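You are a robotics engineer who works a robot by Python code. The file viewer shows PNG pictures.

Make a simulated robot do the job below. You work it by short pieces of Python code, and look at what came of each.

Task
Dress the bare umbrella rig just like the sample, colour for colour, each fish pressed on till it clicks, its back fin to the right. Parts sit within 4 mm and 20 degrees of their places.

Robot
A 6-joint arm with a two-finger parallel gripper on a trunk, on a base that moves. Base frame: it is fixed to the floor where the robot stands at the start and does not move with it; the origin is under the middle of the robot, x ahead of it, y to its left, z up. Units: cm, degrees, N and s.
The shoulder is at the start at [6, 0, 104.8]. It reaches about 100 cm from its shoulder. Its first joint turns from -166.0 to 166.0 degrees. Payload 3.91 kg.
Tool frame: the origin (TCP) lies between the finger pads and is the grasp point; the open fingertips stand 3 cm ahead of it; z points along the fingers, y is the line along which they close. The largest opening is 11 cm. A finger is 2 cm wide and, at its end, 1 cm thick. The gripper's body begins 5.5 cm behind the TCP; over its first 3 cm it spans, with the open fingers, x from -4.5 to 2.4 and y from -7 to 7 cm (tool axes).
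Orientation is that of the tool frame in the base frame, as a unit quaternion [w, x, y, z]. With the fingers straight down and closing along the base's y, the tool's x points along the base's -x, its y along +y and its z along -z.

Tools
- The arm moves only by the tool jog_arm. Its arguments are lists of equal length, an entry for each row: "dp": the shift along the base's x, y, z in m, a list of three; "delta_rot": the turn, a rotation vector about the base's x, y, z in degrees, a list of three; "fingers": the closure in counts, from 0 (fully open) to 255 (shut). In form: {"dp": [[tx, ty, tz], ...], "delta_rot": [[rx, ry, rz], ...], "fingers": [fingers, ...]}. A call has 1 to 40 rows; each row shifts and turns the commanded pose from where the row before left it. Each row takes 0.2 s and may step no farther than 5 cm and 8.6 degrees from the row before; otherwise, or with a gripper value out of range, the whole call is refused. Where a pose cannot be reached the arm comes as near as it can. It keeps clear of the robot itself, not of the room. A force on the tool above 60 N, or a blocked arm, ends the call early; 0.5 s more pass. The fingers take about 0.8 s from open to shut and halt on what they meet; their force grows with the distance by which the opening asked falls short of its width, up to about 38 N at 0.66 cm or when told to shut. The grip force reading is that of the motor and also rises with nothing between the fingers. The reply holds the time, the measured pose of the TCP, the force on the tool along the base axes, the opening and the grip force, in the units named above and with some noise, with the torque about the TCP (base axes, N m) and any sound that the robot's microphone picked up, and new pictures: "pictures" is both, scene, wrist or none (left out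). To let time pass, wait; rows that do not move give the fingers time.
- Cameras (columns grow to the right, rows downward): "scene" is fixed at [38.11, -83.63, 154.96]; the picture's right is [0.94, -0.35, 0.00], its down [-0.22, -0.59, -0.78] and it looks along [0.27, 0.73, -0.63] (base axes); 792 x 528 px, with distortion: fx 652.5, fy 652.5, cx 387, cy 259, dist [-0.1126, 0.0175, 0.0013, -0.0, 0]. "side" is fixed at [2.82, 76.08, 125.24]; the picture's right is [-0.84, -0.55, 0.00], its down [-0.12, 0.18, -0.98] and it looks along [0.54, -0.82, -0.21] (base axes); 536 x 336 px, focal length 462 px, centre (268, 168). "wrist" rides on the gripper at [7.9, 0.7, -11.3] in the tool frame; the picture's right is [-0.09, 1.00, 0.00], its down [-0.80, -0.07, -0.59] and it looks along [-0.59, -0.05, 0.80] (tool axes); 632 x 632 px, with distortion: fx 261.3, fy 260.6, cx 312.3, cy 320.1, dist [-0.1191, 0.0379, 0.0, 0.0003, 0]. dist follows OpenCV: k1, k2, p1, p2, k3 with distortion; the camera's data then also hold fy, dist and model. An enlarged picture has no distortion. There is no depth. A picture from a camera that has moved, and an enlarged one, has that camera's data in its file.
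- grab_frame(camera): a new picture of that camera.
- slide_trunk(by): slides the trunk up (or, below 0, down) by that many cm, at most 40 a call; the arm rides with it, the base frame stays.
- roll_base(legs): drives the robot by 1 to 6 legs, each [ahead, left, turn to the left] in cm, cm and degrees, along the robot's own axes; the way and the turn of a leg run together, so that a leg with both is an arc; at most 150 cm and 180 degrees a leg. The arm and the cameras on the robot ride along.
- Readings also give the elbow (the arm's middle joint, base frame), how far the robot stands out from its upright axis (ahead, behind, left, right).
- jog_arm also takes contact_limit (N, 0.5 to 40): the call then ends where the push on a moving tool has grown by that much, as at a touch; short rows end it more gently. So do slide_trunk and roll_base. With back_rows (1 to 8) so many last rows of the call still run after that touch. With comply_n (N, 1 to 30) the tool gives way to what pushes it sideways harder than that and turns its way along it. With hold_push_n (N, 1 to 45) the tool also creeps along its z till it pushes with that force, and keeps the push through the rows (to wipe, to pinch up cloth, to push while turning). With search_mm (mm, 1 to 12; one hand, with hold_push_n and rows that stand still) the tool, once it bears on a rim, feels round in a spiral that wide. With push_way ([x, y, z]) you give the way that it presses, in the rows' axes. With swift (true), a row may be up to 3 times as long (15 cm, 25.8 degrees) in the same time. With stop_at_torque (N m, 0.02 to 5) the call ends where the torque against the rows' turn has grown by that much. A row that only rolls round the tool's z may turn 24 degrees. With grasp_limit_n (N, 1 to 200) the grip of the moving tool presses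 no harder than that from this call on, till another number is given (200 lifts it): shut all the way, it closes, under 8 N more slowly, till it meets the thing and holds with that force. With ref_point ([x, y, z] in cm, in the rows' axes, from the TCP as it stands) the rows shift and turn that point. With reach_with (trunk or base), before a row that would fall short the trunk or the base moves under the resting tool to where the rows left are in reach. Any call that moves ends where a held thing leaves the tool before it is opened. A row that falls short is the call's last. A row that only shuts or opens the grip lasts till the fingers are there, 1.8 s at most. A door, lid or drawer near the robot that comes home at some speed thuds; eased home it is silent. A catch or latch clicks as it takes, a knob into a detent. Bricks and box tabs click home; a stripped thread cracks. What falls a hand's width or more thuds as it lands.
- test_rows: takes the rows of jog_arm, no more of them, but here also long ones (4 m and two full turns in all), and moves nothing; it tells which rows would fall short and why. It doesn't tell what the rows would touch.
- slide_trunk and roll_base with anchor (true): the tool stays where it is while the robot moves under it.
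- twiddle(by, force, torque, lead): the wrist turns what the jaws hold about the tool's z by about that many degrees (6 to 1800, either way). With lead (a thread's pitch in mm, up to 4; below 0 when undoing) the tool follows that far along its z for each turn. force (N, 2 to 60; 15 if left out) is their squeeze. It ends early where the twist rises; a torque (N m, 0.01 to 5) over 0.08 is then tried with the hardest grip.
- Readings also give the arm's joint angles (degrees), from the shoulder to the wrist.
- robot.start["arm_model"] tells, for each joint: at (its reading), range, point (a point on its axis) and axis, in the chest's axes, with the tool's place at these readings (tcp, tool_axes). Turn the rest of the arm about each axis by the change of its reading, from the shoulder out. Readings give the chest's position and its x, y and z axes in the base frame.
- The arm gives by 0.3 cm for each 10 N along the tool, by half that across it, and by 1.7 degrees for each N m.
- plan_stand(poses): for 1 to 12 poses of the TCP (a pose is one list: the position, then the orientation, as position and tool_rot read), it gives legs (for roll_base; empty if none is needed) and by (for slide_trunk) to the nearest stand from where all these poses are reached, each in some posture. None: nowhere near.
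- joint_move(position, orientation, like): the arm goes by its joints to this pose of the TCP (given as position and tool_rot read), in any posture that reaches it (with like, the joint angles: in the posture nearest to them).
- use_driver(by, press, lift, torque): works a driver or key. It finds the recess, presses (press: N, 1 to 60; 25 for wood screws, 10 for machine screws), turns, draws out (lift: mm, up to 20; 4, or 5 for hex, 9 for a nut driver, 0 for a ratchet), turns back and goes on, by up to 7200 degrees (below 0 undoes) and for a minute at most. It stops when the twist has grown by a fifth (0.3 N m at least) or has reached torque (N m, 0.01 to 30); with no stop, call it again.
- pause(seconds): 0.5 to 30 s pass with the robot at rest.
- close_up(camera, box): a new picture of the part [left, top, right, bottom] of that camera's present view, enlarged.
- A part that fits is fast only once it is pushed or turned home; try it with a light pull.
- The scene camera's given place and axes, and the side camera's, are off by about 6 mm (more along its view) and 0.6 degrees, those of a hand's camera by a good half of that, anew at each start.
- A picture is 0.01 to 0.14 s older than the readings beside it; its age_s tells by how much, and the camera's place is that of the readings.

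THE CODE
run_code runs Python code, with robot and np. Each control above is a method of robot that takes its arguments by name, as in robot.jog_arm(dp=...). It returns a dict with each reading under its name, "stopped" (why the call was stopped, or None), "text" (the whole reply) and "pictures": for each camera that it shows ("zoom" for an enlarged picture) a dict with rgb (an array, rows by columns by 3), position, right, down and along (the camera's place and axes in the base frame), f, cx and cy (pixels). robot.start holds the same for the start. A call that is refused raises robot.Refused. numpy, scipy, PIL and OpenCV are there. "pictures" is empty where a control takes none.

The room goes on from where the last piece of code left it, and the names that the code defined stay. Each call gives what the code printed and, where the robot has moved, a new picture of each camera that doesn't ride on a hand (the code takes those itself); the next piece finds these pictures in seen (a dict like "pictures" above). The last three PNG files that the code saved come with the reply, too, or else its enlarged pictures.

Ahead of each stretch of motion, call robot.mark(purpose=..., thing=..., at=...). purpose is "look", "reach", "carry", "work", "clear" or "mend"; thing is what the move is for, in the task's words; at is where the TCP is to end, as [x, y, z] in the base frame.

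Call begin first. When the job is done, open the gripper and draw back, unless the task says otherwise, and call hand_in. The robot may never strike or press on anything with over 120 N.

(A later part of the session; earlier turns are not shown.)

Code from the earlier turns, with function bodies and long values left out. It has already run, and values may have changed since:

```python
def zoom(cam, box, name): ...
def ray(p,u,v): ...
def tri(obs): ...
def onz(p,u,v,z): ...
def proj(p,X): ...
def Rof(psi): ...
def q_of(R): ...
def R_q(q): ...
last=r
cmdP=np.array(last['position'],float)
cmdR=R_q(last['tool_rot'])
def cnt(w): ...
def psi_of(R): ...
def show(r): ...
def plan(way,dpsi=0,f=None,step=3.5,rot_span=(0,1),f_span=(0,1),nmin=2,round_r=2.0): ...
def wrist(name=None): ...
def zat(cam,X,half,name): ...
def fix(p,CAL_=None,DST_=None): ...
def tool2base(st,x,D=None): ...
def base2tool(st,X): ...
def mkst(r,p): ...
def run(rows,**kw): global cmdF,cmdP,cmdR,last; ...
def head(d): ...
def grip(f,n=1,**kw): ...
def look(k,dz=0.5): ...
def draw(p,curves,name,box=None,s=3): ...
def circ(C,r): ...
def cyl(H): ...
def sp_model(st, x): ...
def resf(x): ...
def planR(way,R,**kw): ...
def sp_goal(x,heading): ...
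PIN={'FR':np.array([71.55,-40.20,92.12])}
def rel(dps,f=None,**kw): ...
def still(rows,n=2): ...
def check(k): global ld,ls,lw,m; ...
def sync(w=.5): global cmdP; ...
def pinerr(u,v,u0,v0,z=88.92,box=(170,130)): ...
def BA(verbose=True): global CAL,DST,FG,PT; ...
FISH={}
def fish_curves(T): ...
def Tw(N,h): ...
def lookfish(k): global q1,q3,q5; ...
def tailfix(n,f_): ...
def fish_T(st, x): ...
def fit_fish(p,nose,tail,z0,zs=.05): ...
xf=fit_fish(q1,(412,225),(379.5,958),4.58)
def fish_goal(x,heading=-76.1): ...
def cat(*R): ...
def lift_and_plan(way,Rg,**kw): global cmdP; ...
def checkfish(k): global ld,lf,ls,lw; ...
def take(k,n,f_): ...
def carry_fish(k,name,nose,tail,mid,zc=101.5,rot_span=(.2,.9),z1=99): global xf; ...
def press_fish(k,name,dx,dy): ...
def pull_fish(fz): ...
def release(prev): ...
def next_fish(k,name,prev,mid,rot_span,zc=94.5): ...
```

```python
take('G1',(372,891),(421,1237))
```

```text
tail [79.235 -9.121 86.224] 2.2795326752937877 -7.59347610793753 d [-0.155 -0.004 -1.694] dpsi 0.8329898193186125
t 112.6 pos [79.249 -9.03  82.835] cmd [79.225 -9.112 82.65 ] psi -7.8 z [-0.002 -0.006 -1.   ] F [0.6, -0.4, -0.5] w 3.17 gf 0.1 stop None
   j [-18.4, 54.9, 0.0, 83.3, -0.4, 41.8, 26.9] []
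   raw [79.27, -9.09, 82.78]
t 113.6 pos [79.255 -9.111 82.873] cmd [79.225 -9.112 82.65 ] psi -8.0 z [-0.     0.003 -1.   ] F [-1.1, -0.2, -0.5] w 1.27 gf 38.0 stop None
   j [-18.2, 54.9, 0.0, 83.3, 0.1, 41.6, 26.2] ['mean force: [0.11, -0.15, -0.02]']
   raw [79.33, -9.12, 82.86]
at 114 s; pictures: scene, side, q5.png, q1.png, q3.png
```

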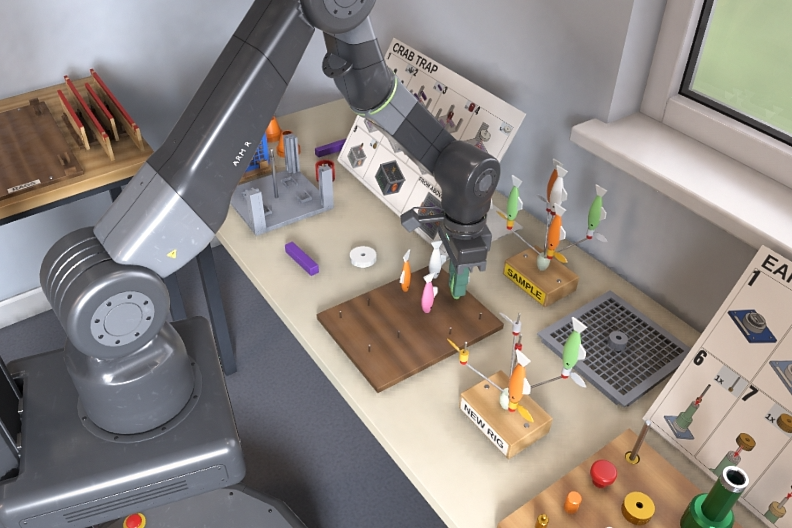

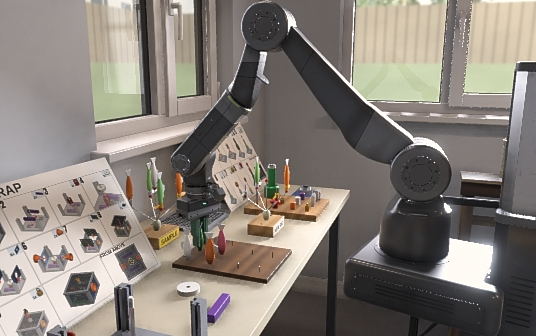

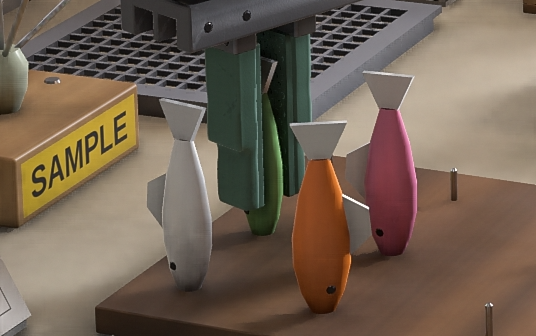

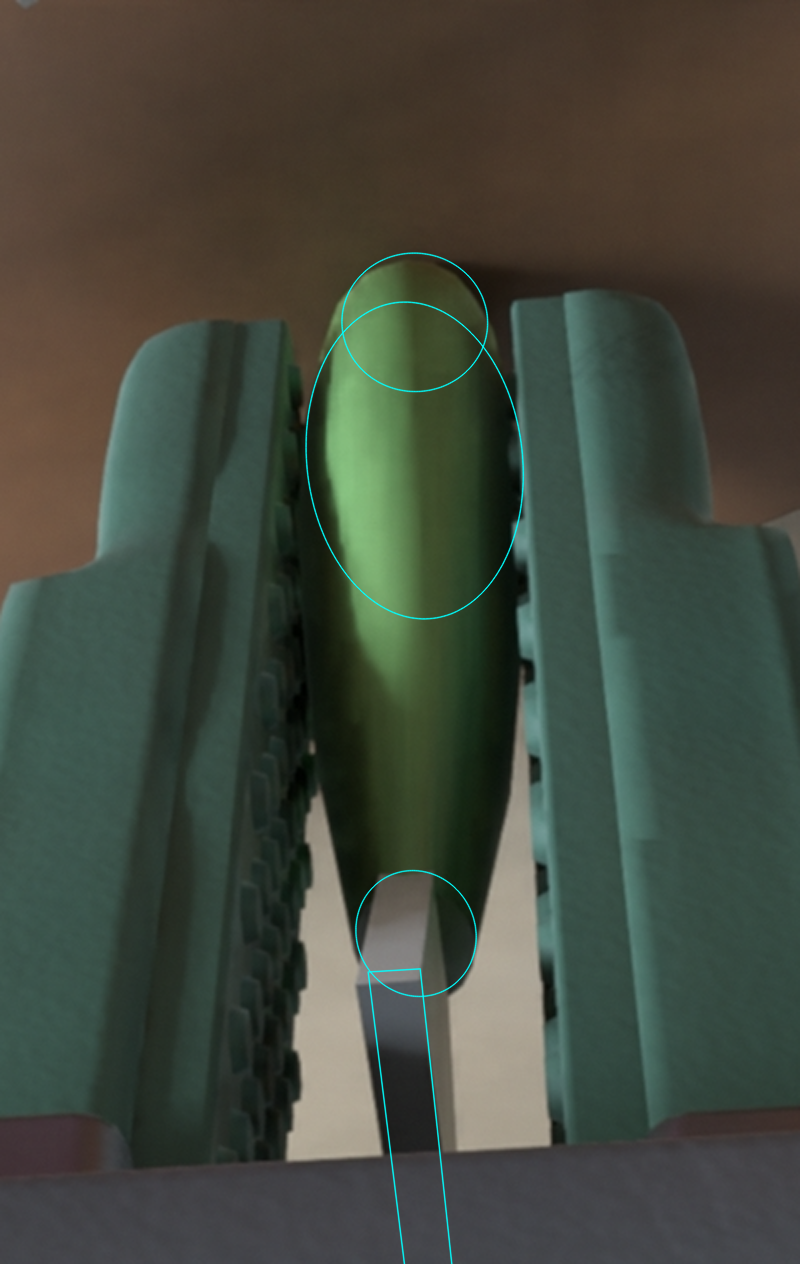

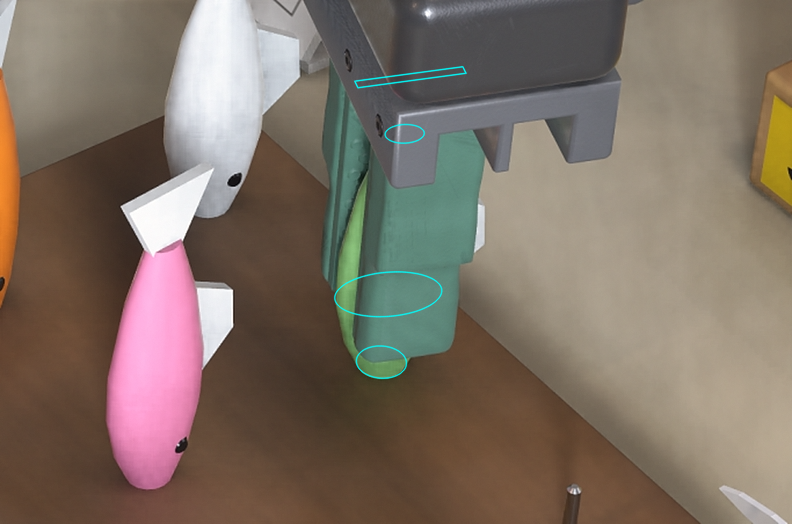

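```python
carry_fish('FL','green fish',(410,261),(388,983),[[73,-23,100.5]],zc=100.8,z1=97.5)
```

```text
fish in hand [-0.083 -0.016  4.695 -0.183 -1.019] [-0.025  0.518  0.     0.001 -0.04  -0.546]
t 118.3 pos [ 69.334 -30.956  98.384] cmd [ 69.261 -30.8    98.306] psi -75.3 z [-0.003 -0.001 -1.   ] F [0.8, 0.1, 0.9] w 1.27 gf 37.5 stop None
   j [6.5, 30.0, 0.0, 96.7, -0.3, 53.3, 69.2] ['mean force: [-0.03, 0.17, 0.17]']
   raw [69.42, -31.05, 98.4]
nose [ 69.326 -31.044  93.689] axis [0.002 0.004 1.   ] pin [ 69.266 -30.884  92.111]
at 118 s; pictures: scene, side, ld.png, lw.png, ls.png
```

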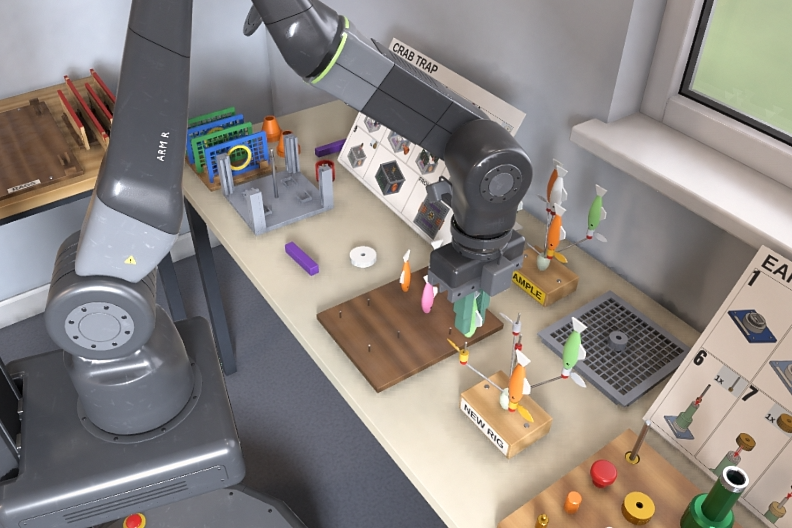

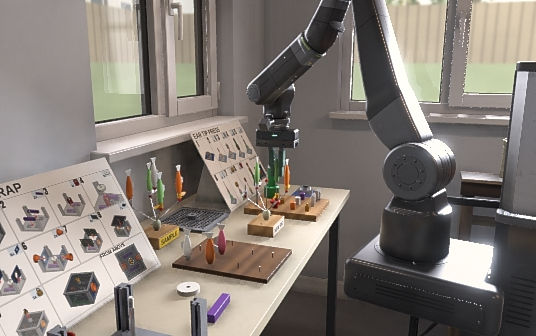

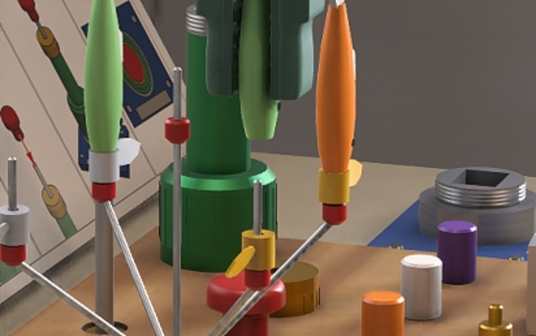

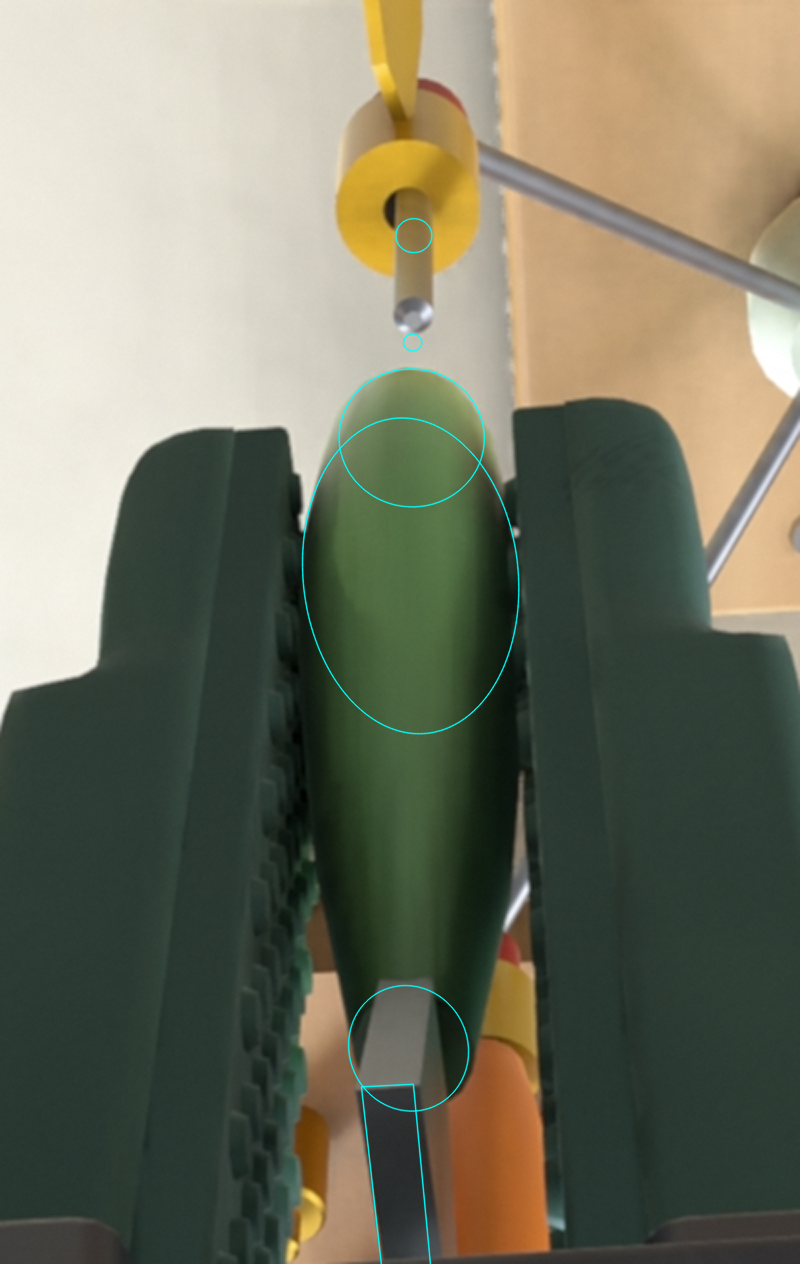

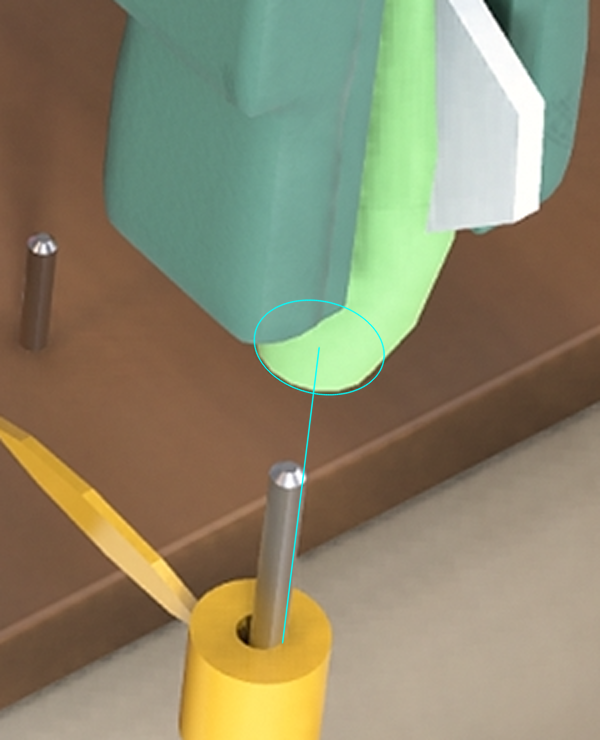

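```python
sync(1)
rel([cmdR.apply([.14,0,0])+[0,0,-.45],cmdR.apply([.06,0,0])+[0,0,-.4],[0,0,-.15]])
checkfish('FL')
```

```text
t 119.4 pos [ 69.073 -30.659  97.354] cmd [ 69.325 -30.81   97.392] psi -75.4 z [-0.004 -0.001 -1.   ] F [0.4, -0.3, -0.6] w 1.27 gf 38.0 stop None
   j [6.2, 30.9, 0.0, 97.6, -0.3, 51.6, 69.6] []
   raw [69.28, -30.83, 97.28]
nose [ 69.061 -30.748  92.659] axis [0.003 0.004 1.   ] pin [ 69.266 -30.884  92.111]
at 119 s; pictures: scene, side, ld.png, lw.png, ls.png
```

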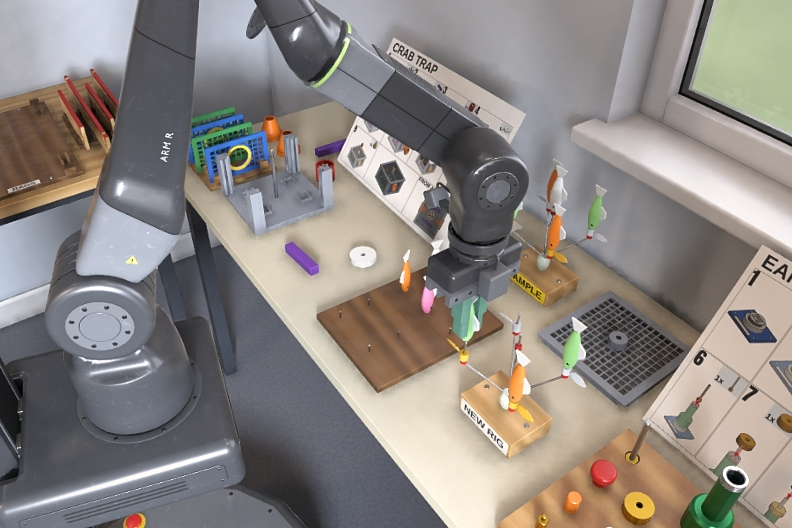

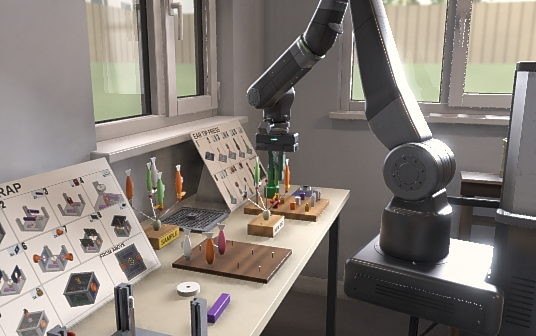

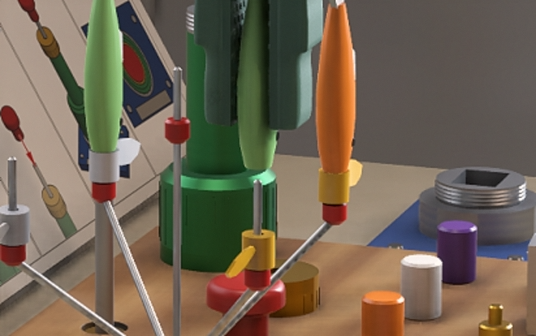

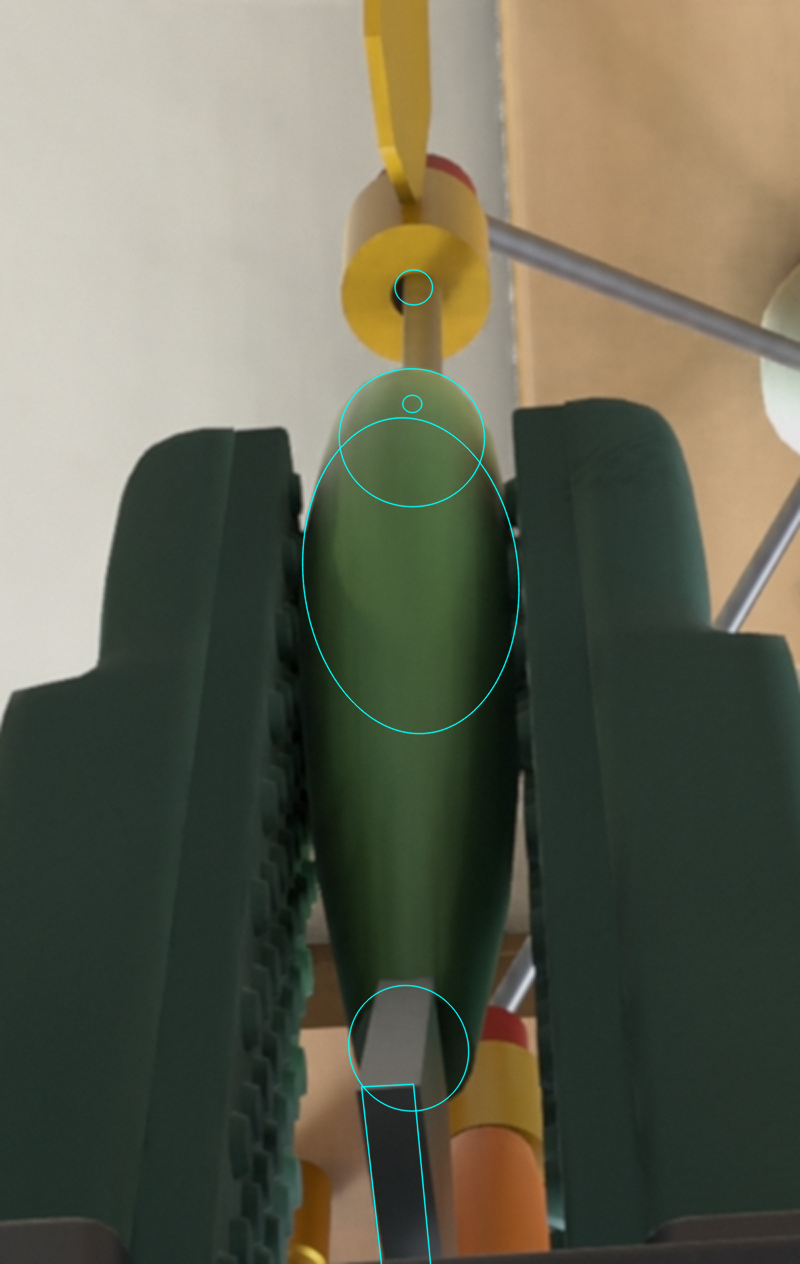

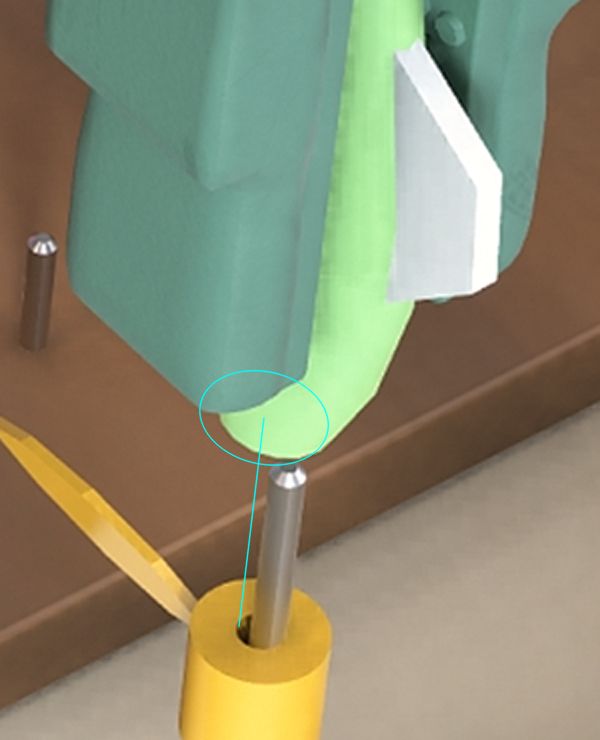

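```python
def press_fish(k,name,dx,dy,seat=1.95,extra=.28):
    sync(1);gap=cmdP[2]-xf[2]-PIN[k][2];D=gap+seat+extra
    robot.mark(purpose='work',thing=name,at=[float(cmdP[0]),float(cmdP[1]),float(cmdP[2]-D+extra)])
    w_=np.array(([.45,.45,.4] if gap>1 else [.15,.2])+[.25,.25,.3,.4,.4,.4,.3,.15]);w_=w_*D/w_.sum()
    dps=[np.array([0,0,-v]) for v in w_];dps[0]=dps[0]+cmdR.apply([dx,dy,0])
    return rel(dps+[[0,0,0]]*2,contact_limit=14)
r=press_fish('FL','green fish',-.04,.075)
checkfish('FL')
```

```text
t 121.9 pos [ 69.228 -30.854  94.92 ] cmd [ 69.259 -30.764  94.576] psi -75.4 z [-0.001 -0.001 -1.   ] F [-1.2, -3.5, 5.3] w 1.27 gf 38.1 stop None
   j [6.2, 33.7, 0.0, 98.6, -0.3, 47.7, 69.5] ['mean force: [-1.21, -2.69, 4.74]', 'heard: snap']
   raw [69.3, -30.74, 94.91]
nose [ 69.227 -30.945  90.225] axis [0.001 0.005 1.   ] pin [ 69.266 -30.884  92.111]
at 122 s; pictures: scene, side, ld.png, lw.png, ls.png
```

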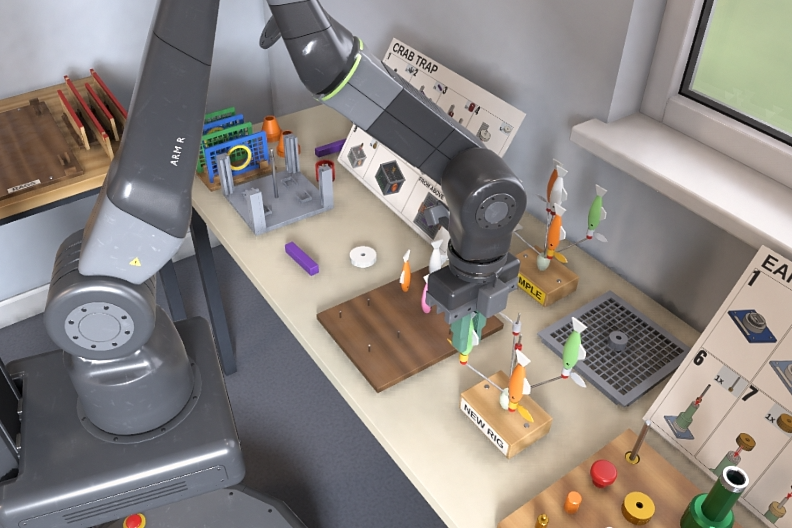

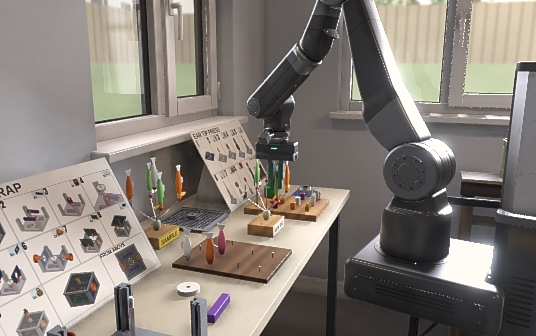

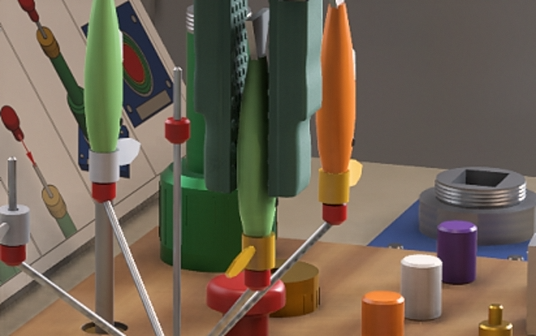

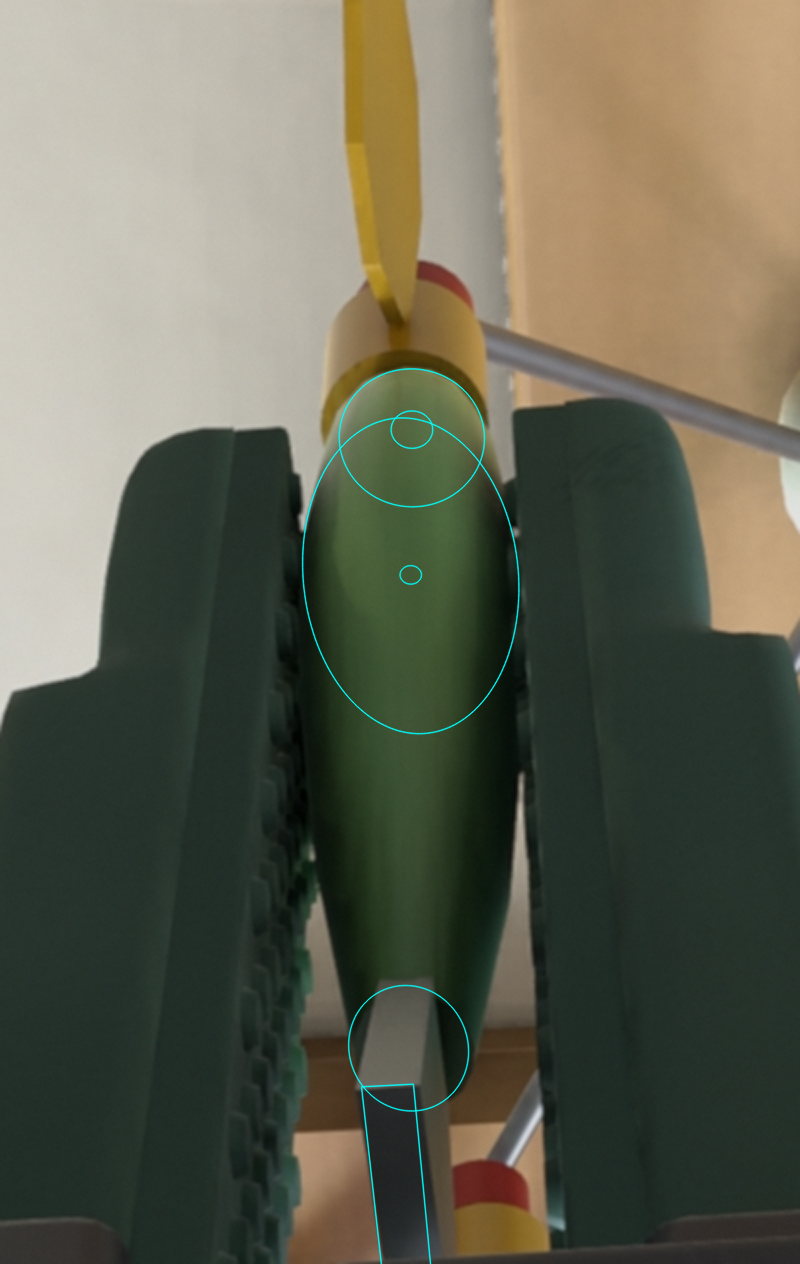

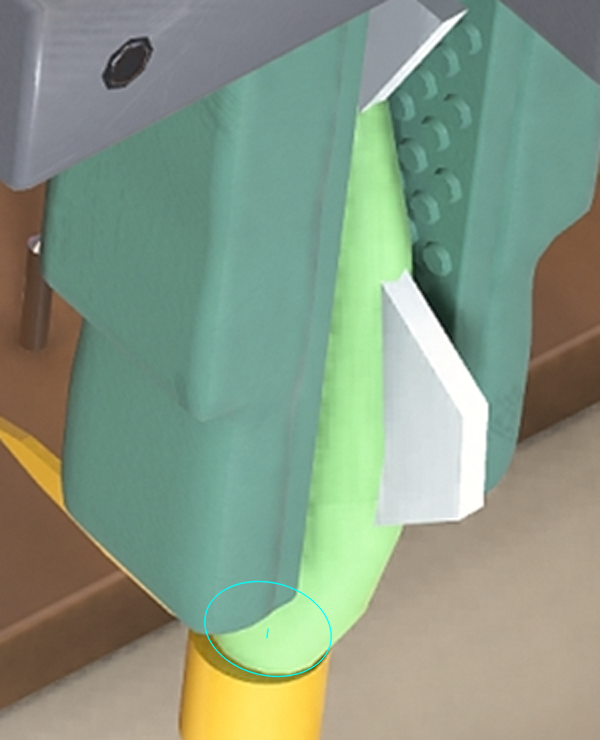

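```python
def pull_fish():
    up=(last['mean force'][2]+2)/24+.04
    r=rel([[0,0,up*.55],[0,0,up*.3],[0,0,up*.15],[0,0,0],[0,0,0]])
    if r['mean force'][2]>-1.0 and not r.get('heard'): r=rel([[0,0,.09],[0,0,0],[0,0,0]])
    return r['mean force'][2]<-1.0 and not r.get('heard')
if pull_fish(): next_fish('O1','orange fish','green fish',[[69.5,-20,101.5]],(.2,.75))
```

```text
t 123.0 pos [ 69.222 -30.853  94.919] cmd [ 69.259 -30.764  94.897] psi -75.4 z [-0.002 -0.001 -1.   ] F [-0.9, -3.2, -3.5] w 1.27 gf 38.2 stop None
   j [6.2, 33.7, 0.0, 98.6, -0.3, 47.7, 69.6] ['mean force: [-1.11, -3.0, -3.05]']
   raw [69.31, -30.74, 94.91]
t 123.9 pos [ 69.248 -30.676  94.91 ] cmd [ 69.259 -30.764  94.77 ] psi -75.4 z [-0.004 -0.001 -1.   ] F [0.6, 0.8, 0.6] w 3.2 gf 0.0 stop None
   j [6.2, 33.8, 0.0, 98.6, -0.3, 47.7, 69.6] []
   raw [69.42, -30.59, 94.86]
every row is in reach
t 127.9 pos [71.506 -4.264 84.483] cmd [71.766 -4.225 84.4  ] psi -139.3 z [-0.002  0.005 -1.   ] F [0.0, 0.3, 0.4] w 3.2 gf 0.0 stop None
   j [-26.8, 48.7, 0.0, 94.4, 0.4, 36.9, 165.9] ['mean force: [0.38, 0.12, -0.22]']
   raw [71.81, -4.24, 84.5]
at 128 s; pictures: scene, side, q5.png, q1.png, q3.png
```

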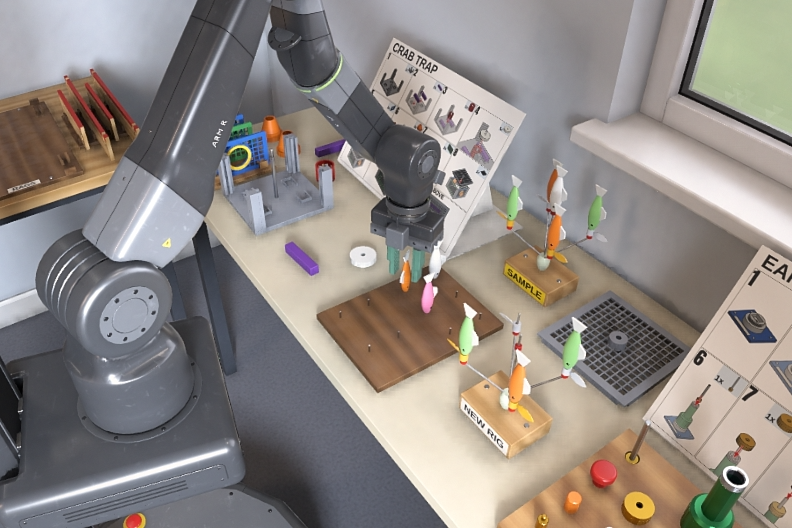

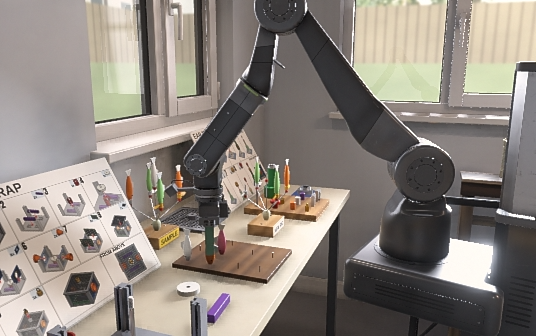

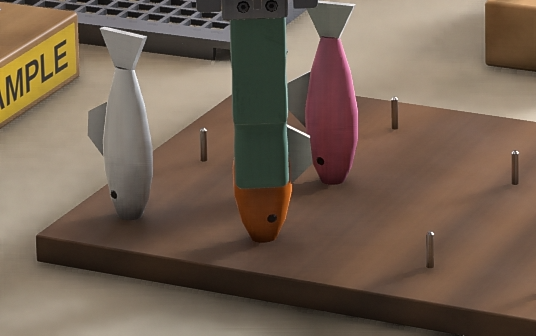

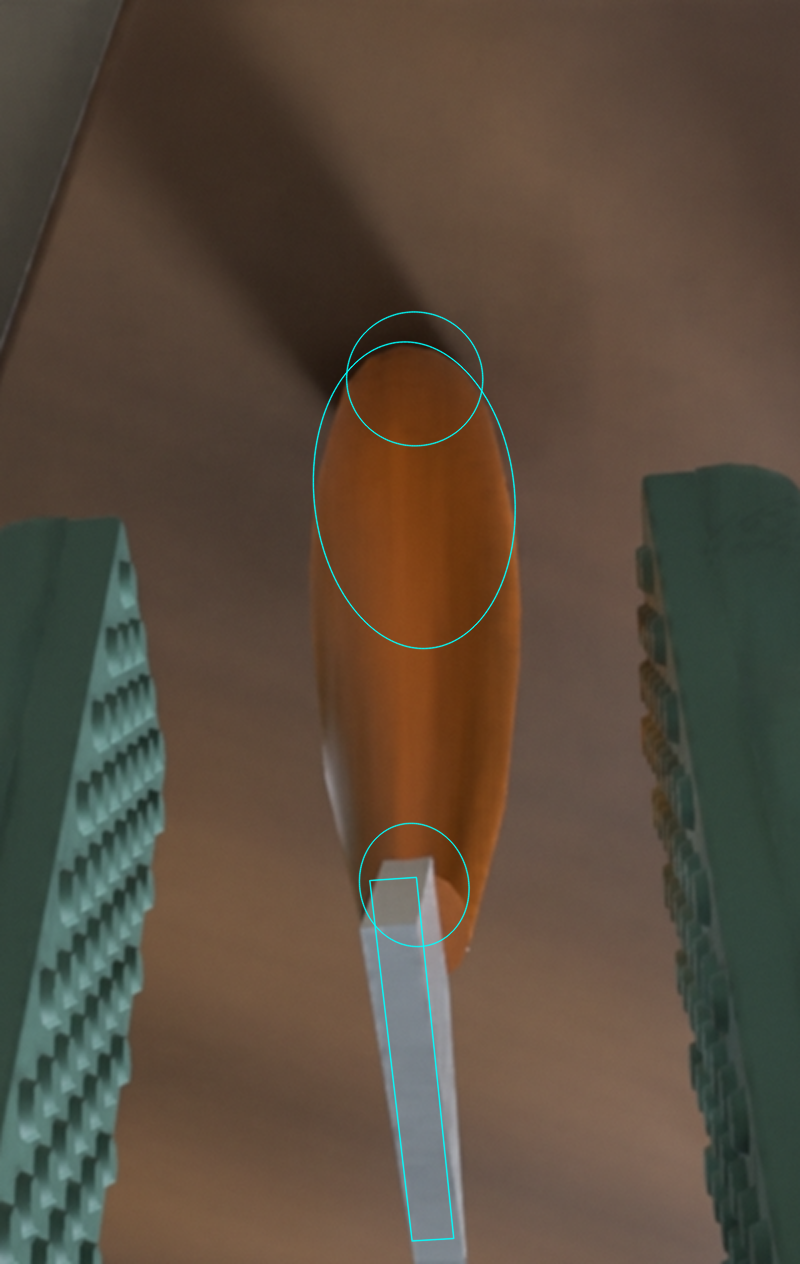

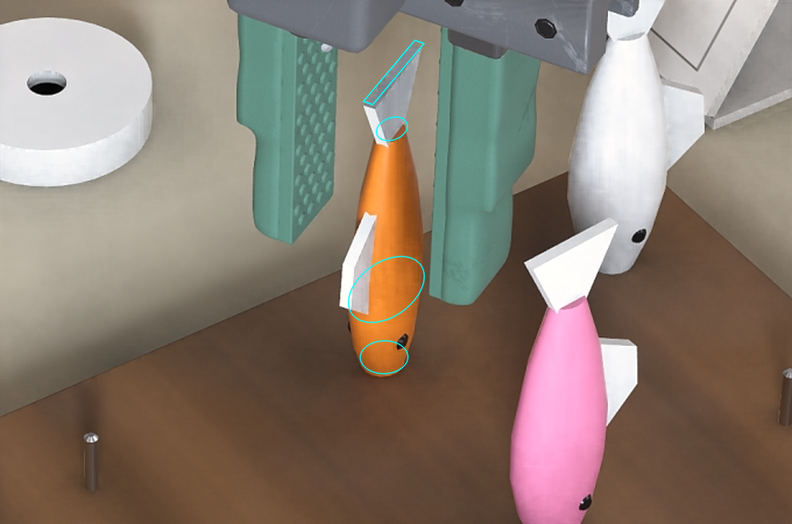

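```python
take('O1',(389,926),(440,1270))
```

```text
tail [71.568 -4.383 86.252] 2.3130839219975314 -137.69836425074564 d [ 0.067 -0.13  -1.842] dpsi 1.6282135443285597
t 129.2 pos [71.742 -4.289 82.448] cmd [71.725 -4.381 82.65 ] psi -138.0 z [-0.001  0.002 -1.   ] F [0.6, 0.7, 0.4] w 3.2 gf 0.1 stop None
   j [-26.6, 51.1, 0.0, 94.2, 0.0, 34.6, 164.9] []
   raw [71.86, -4.33, 82.57]
t 130.4 pos [71.693 -4.288 82.483] cmd [71.725 -4.381 82.65 ] psi -138.0 z [-0.003  0.001 -1.   ] F [-1.6, 0.9, -0.3] w 1.29 gf 38.3 stop None
   j [-26.7, 51.1, 0.0, 94.2, 0.0, 34.7, 164.9] ['mean force: [0.0, -0.28, -0.2]']
   raw [71.81, -4.34, 82.6]
at 130 s; pictures: scene, side, q5.png, q1.png, q3.png
```

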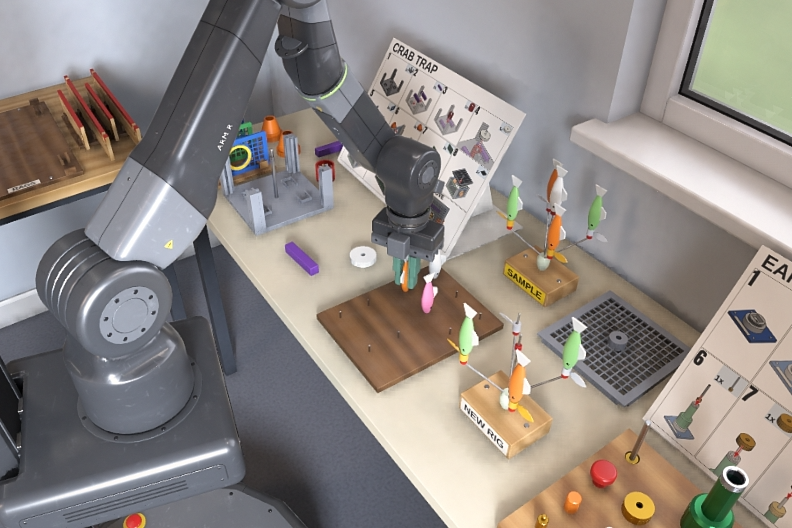

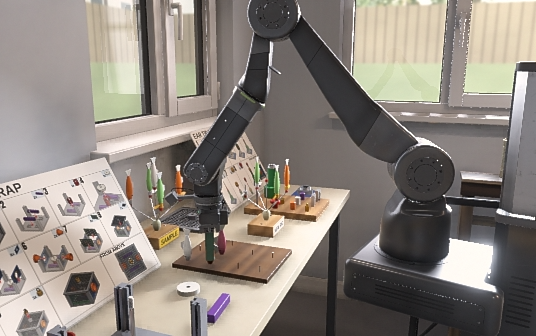

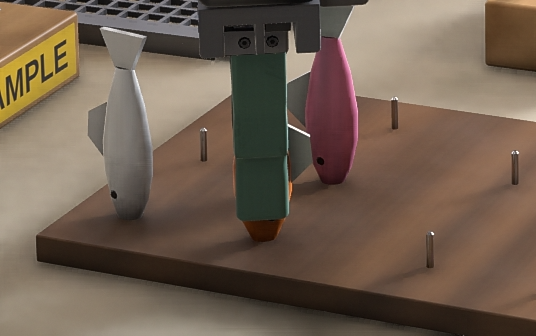

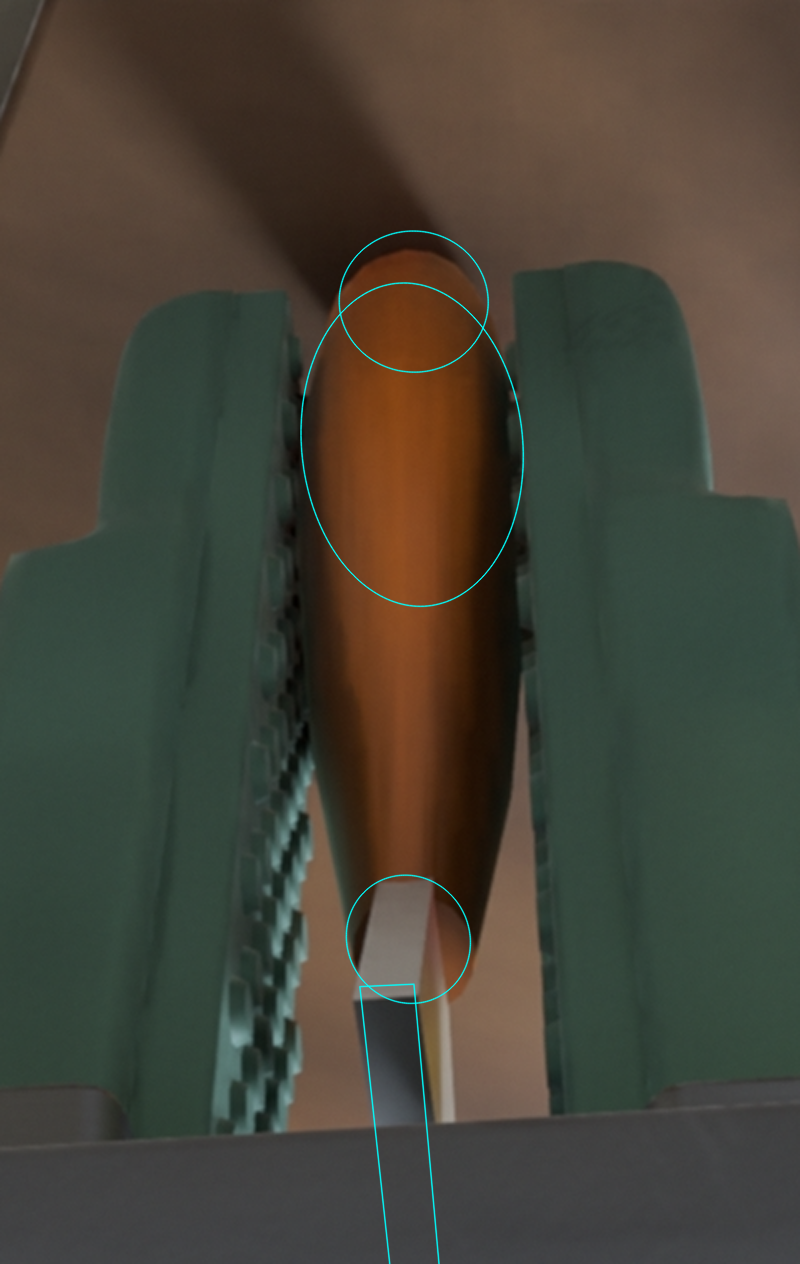

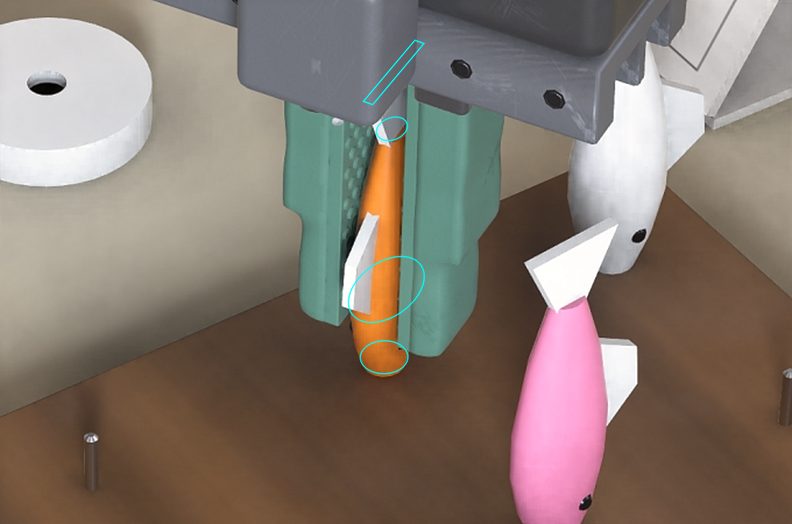

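```python
carry_fish('BL','orange fish',(409,250),(386,999),[[76.3,-20,100.3]],zc=100.5,z1=97)
```

```text
fish in hand [-0.063 -0.017  4.369 -0.365 -1.13 ] [-0.026  0.525  0.     0.001 -0.042 -0.564]
t 135.3 pos [ 78.744 -28.425  97.896] cmd [ 78.566 -28.494  97.971] psi -75.0 z [ 0.003  0.001 -1.   ] F [-0.7, 0.4, -0.9] w 1.29 gf 38.3 stop None
   j [2.8, 39.2, 0.0, 81.6, 0.0, 59.0, 72.4] ['mean force: [0.11, 0.03, -0.31]']
   raw [78.69, -28.48, 97.9]
nose [ 78.758 -28.485  93.526] axis [-0.005  0.005  1.   ] pin [ 78.566 -28.559  92.101]
at 135 s; pictures: scene, side, ld.png, lw.png, ls.png
```

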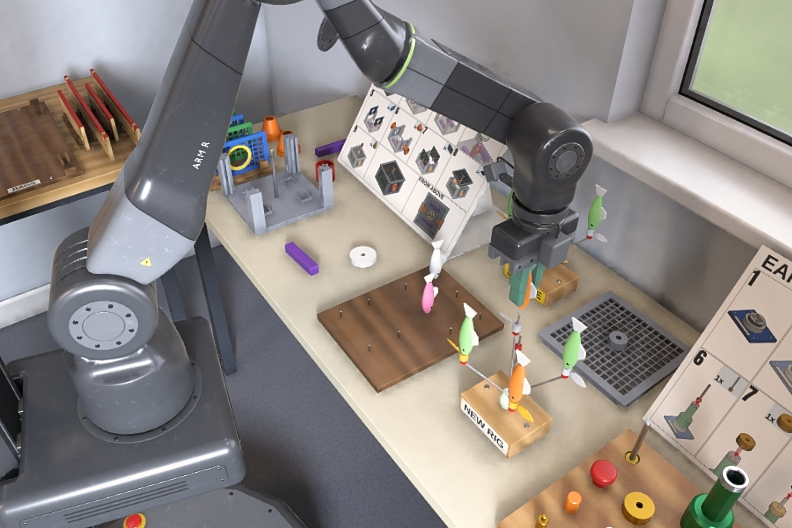

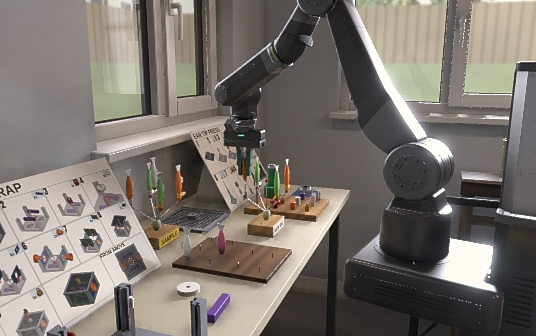

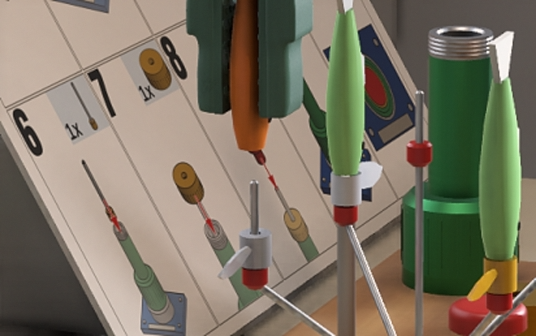

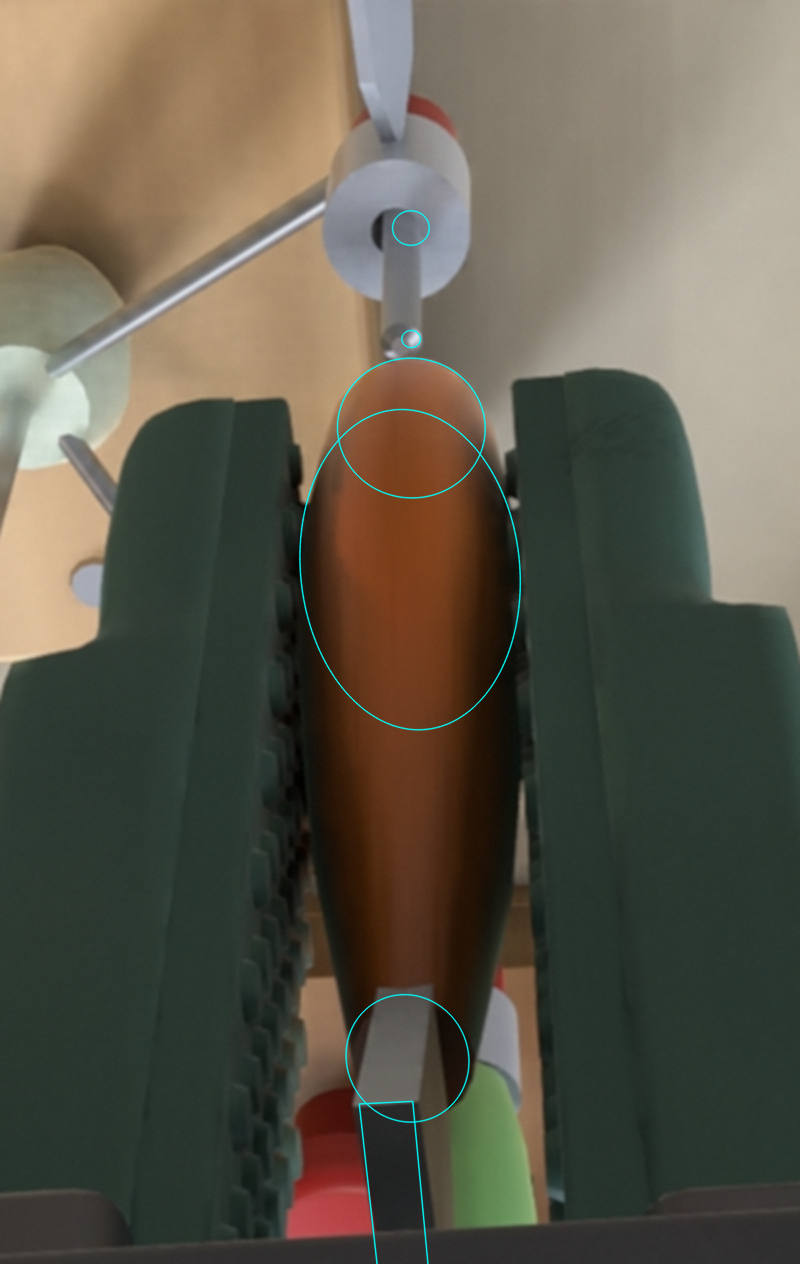

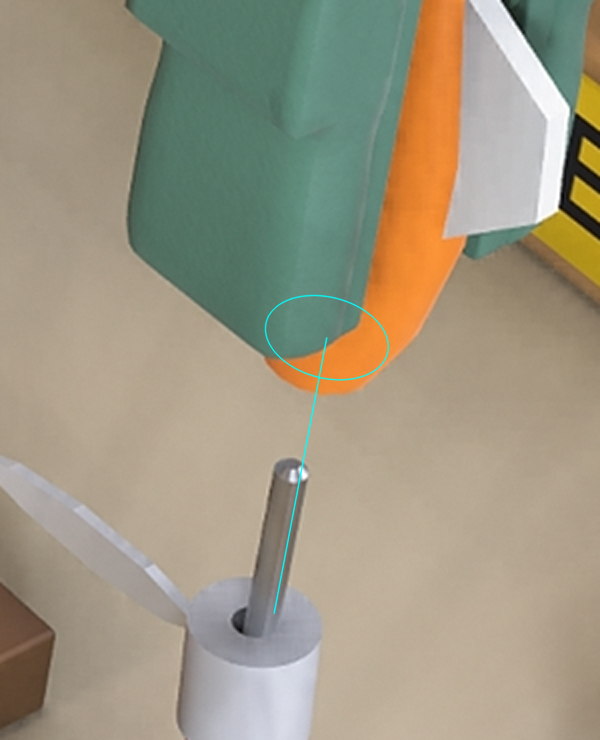

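```python
r=press_fish('BL','orange fish',-.01,-.085)
checkfish('BL')
```

```text
t 138.0 pos [ 78.572 -28.458  94.472] cmd [ 78.637 -28.484  94.241] psi -74.9 z [ 0.003  0.002 -1.   ] F [0.3, 0.3, 7.6] w 1.28 gf 38.3 stop None
   j [2.8, 42.0, 0.0, 83.2, 0.0, 54.5, 72.4] ['mean force: [-0.2, 0.92, 7.9]', 'heard: snap']
   raw [78.66, -28.54, 94.66]
nose [ 78.587 -28.516  90.103] axis [-0.005  0.005  1.   ] pin [ 78.566 -28.559  92.101]
at 138 s; pictures: scene, side, ld.png, lw.png, ls.png
```

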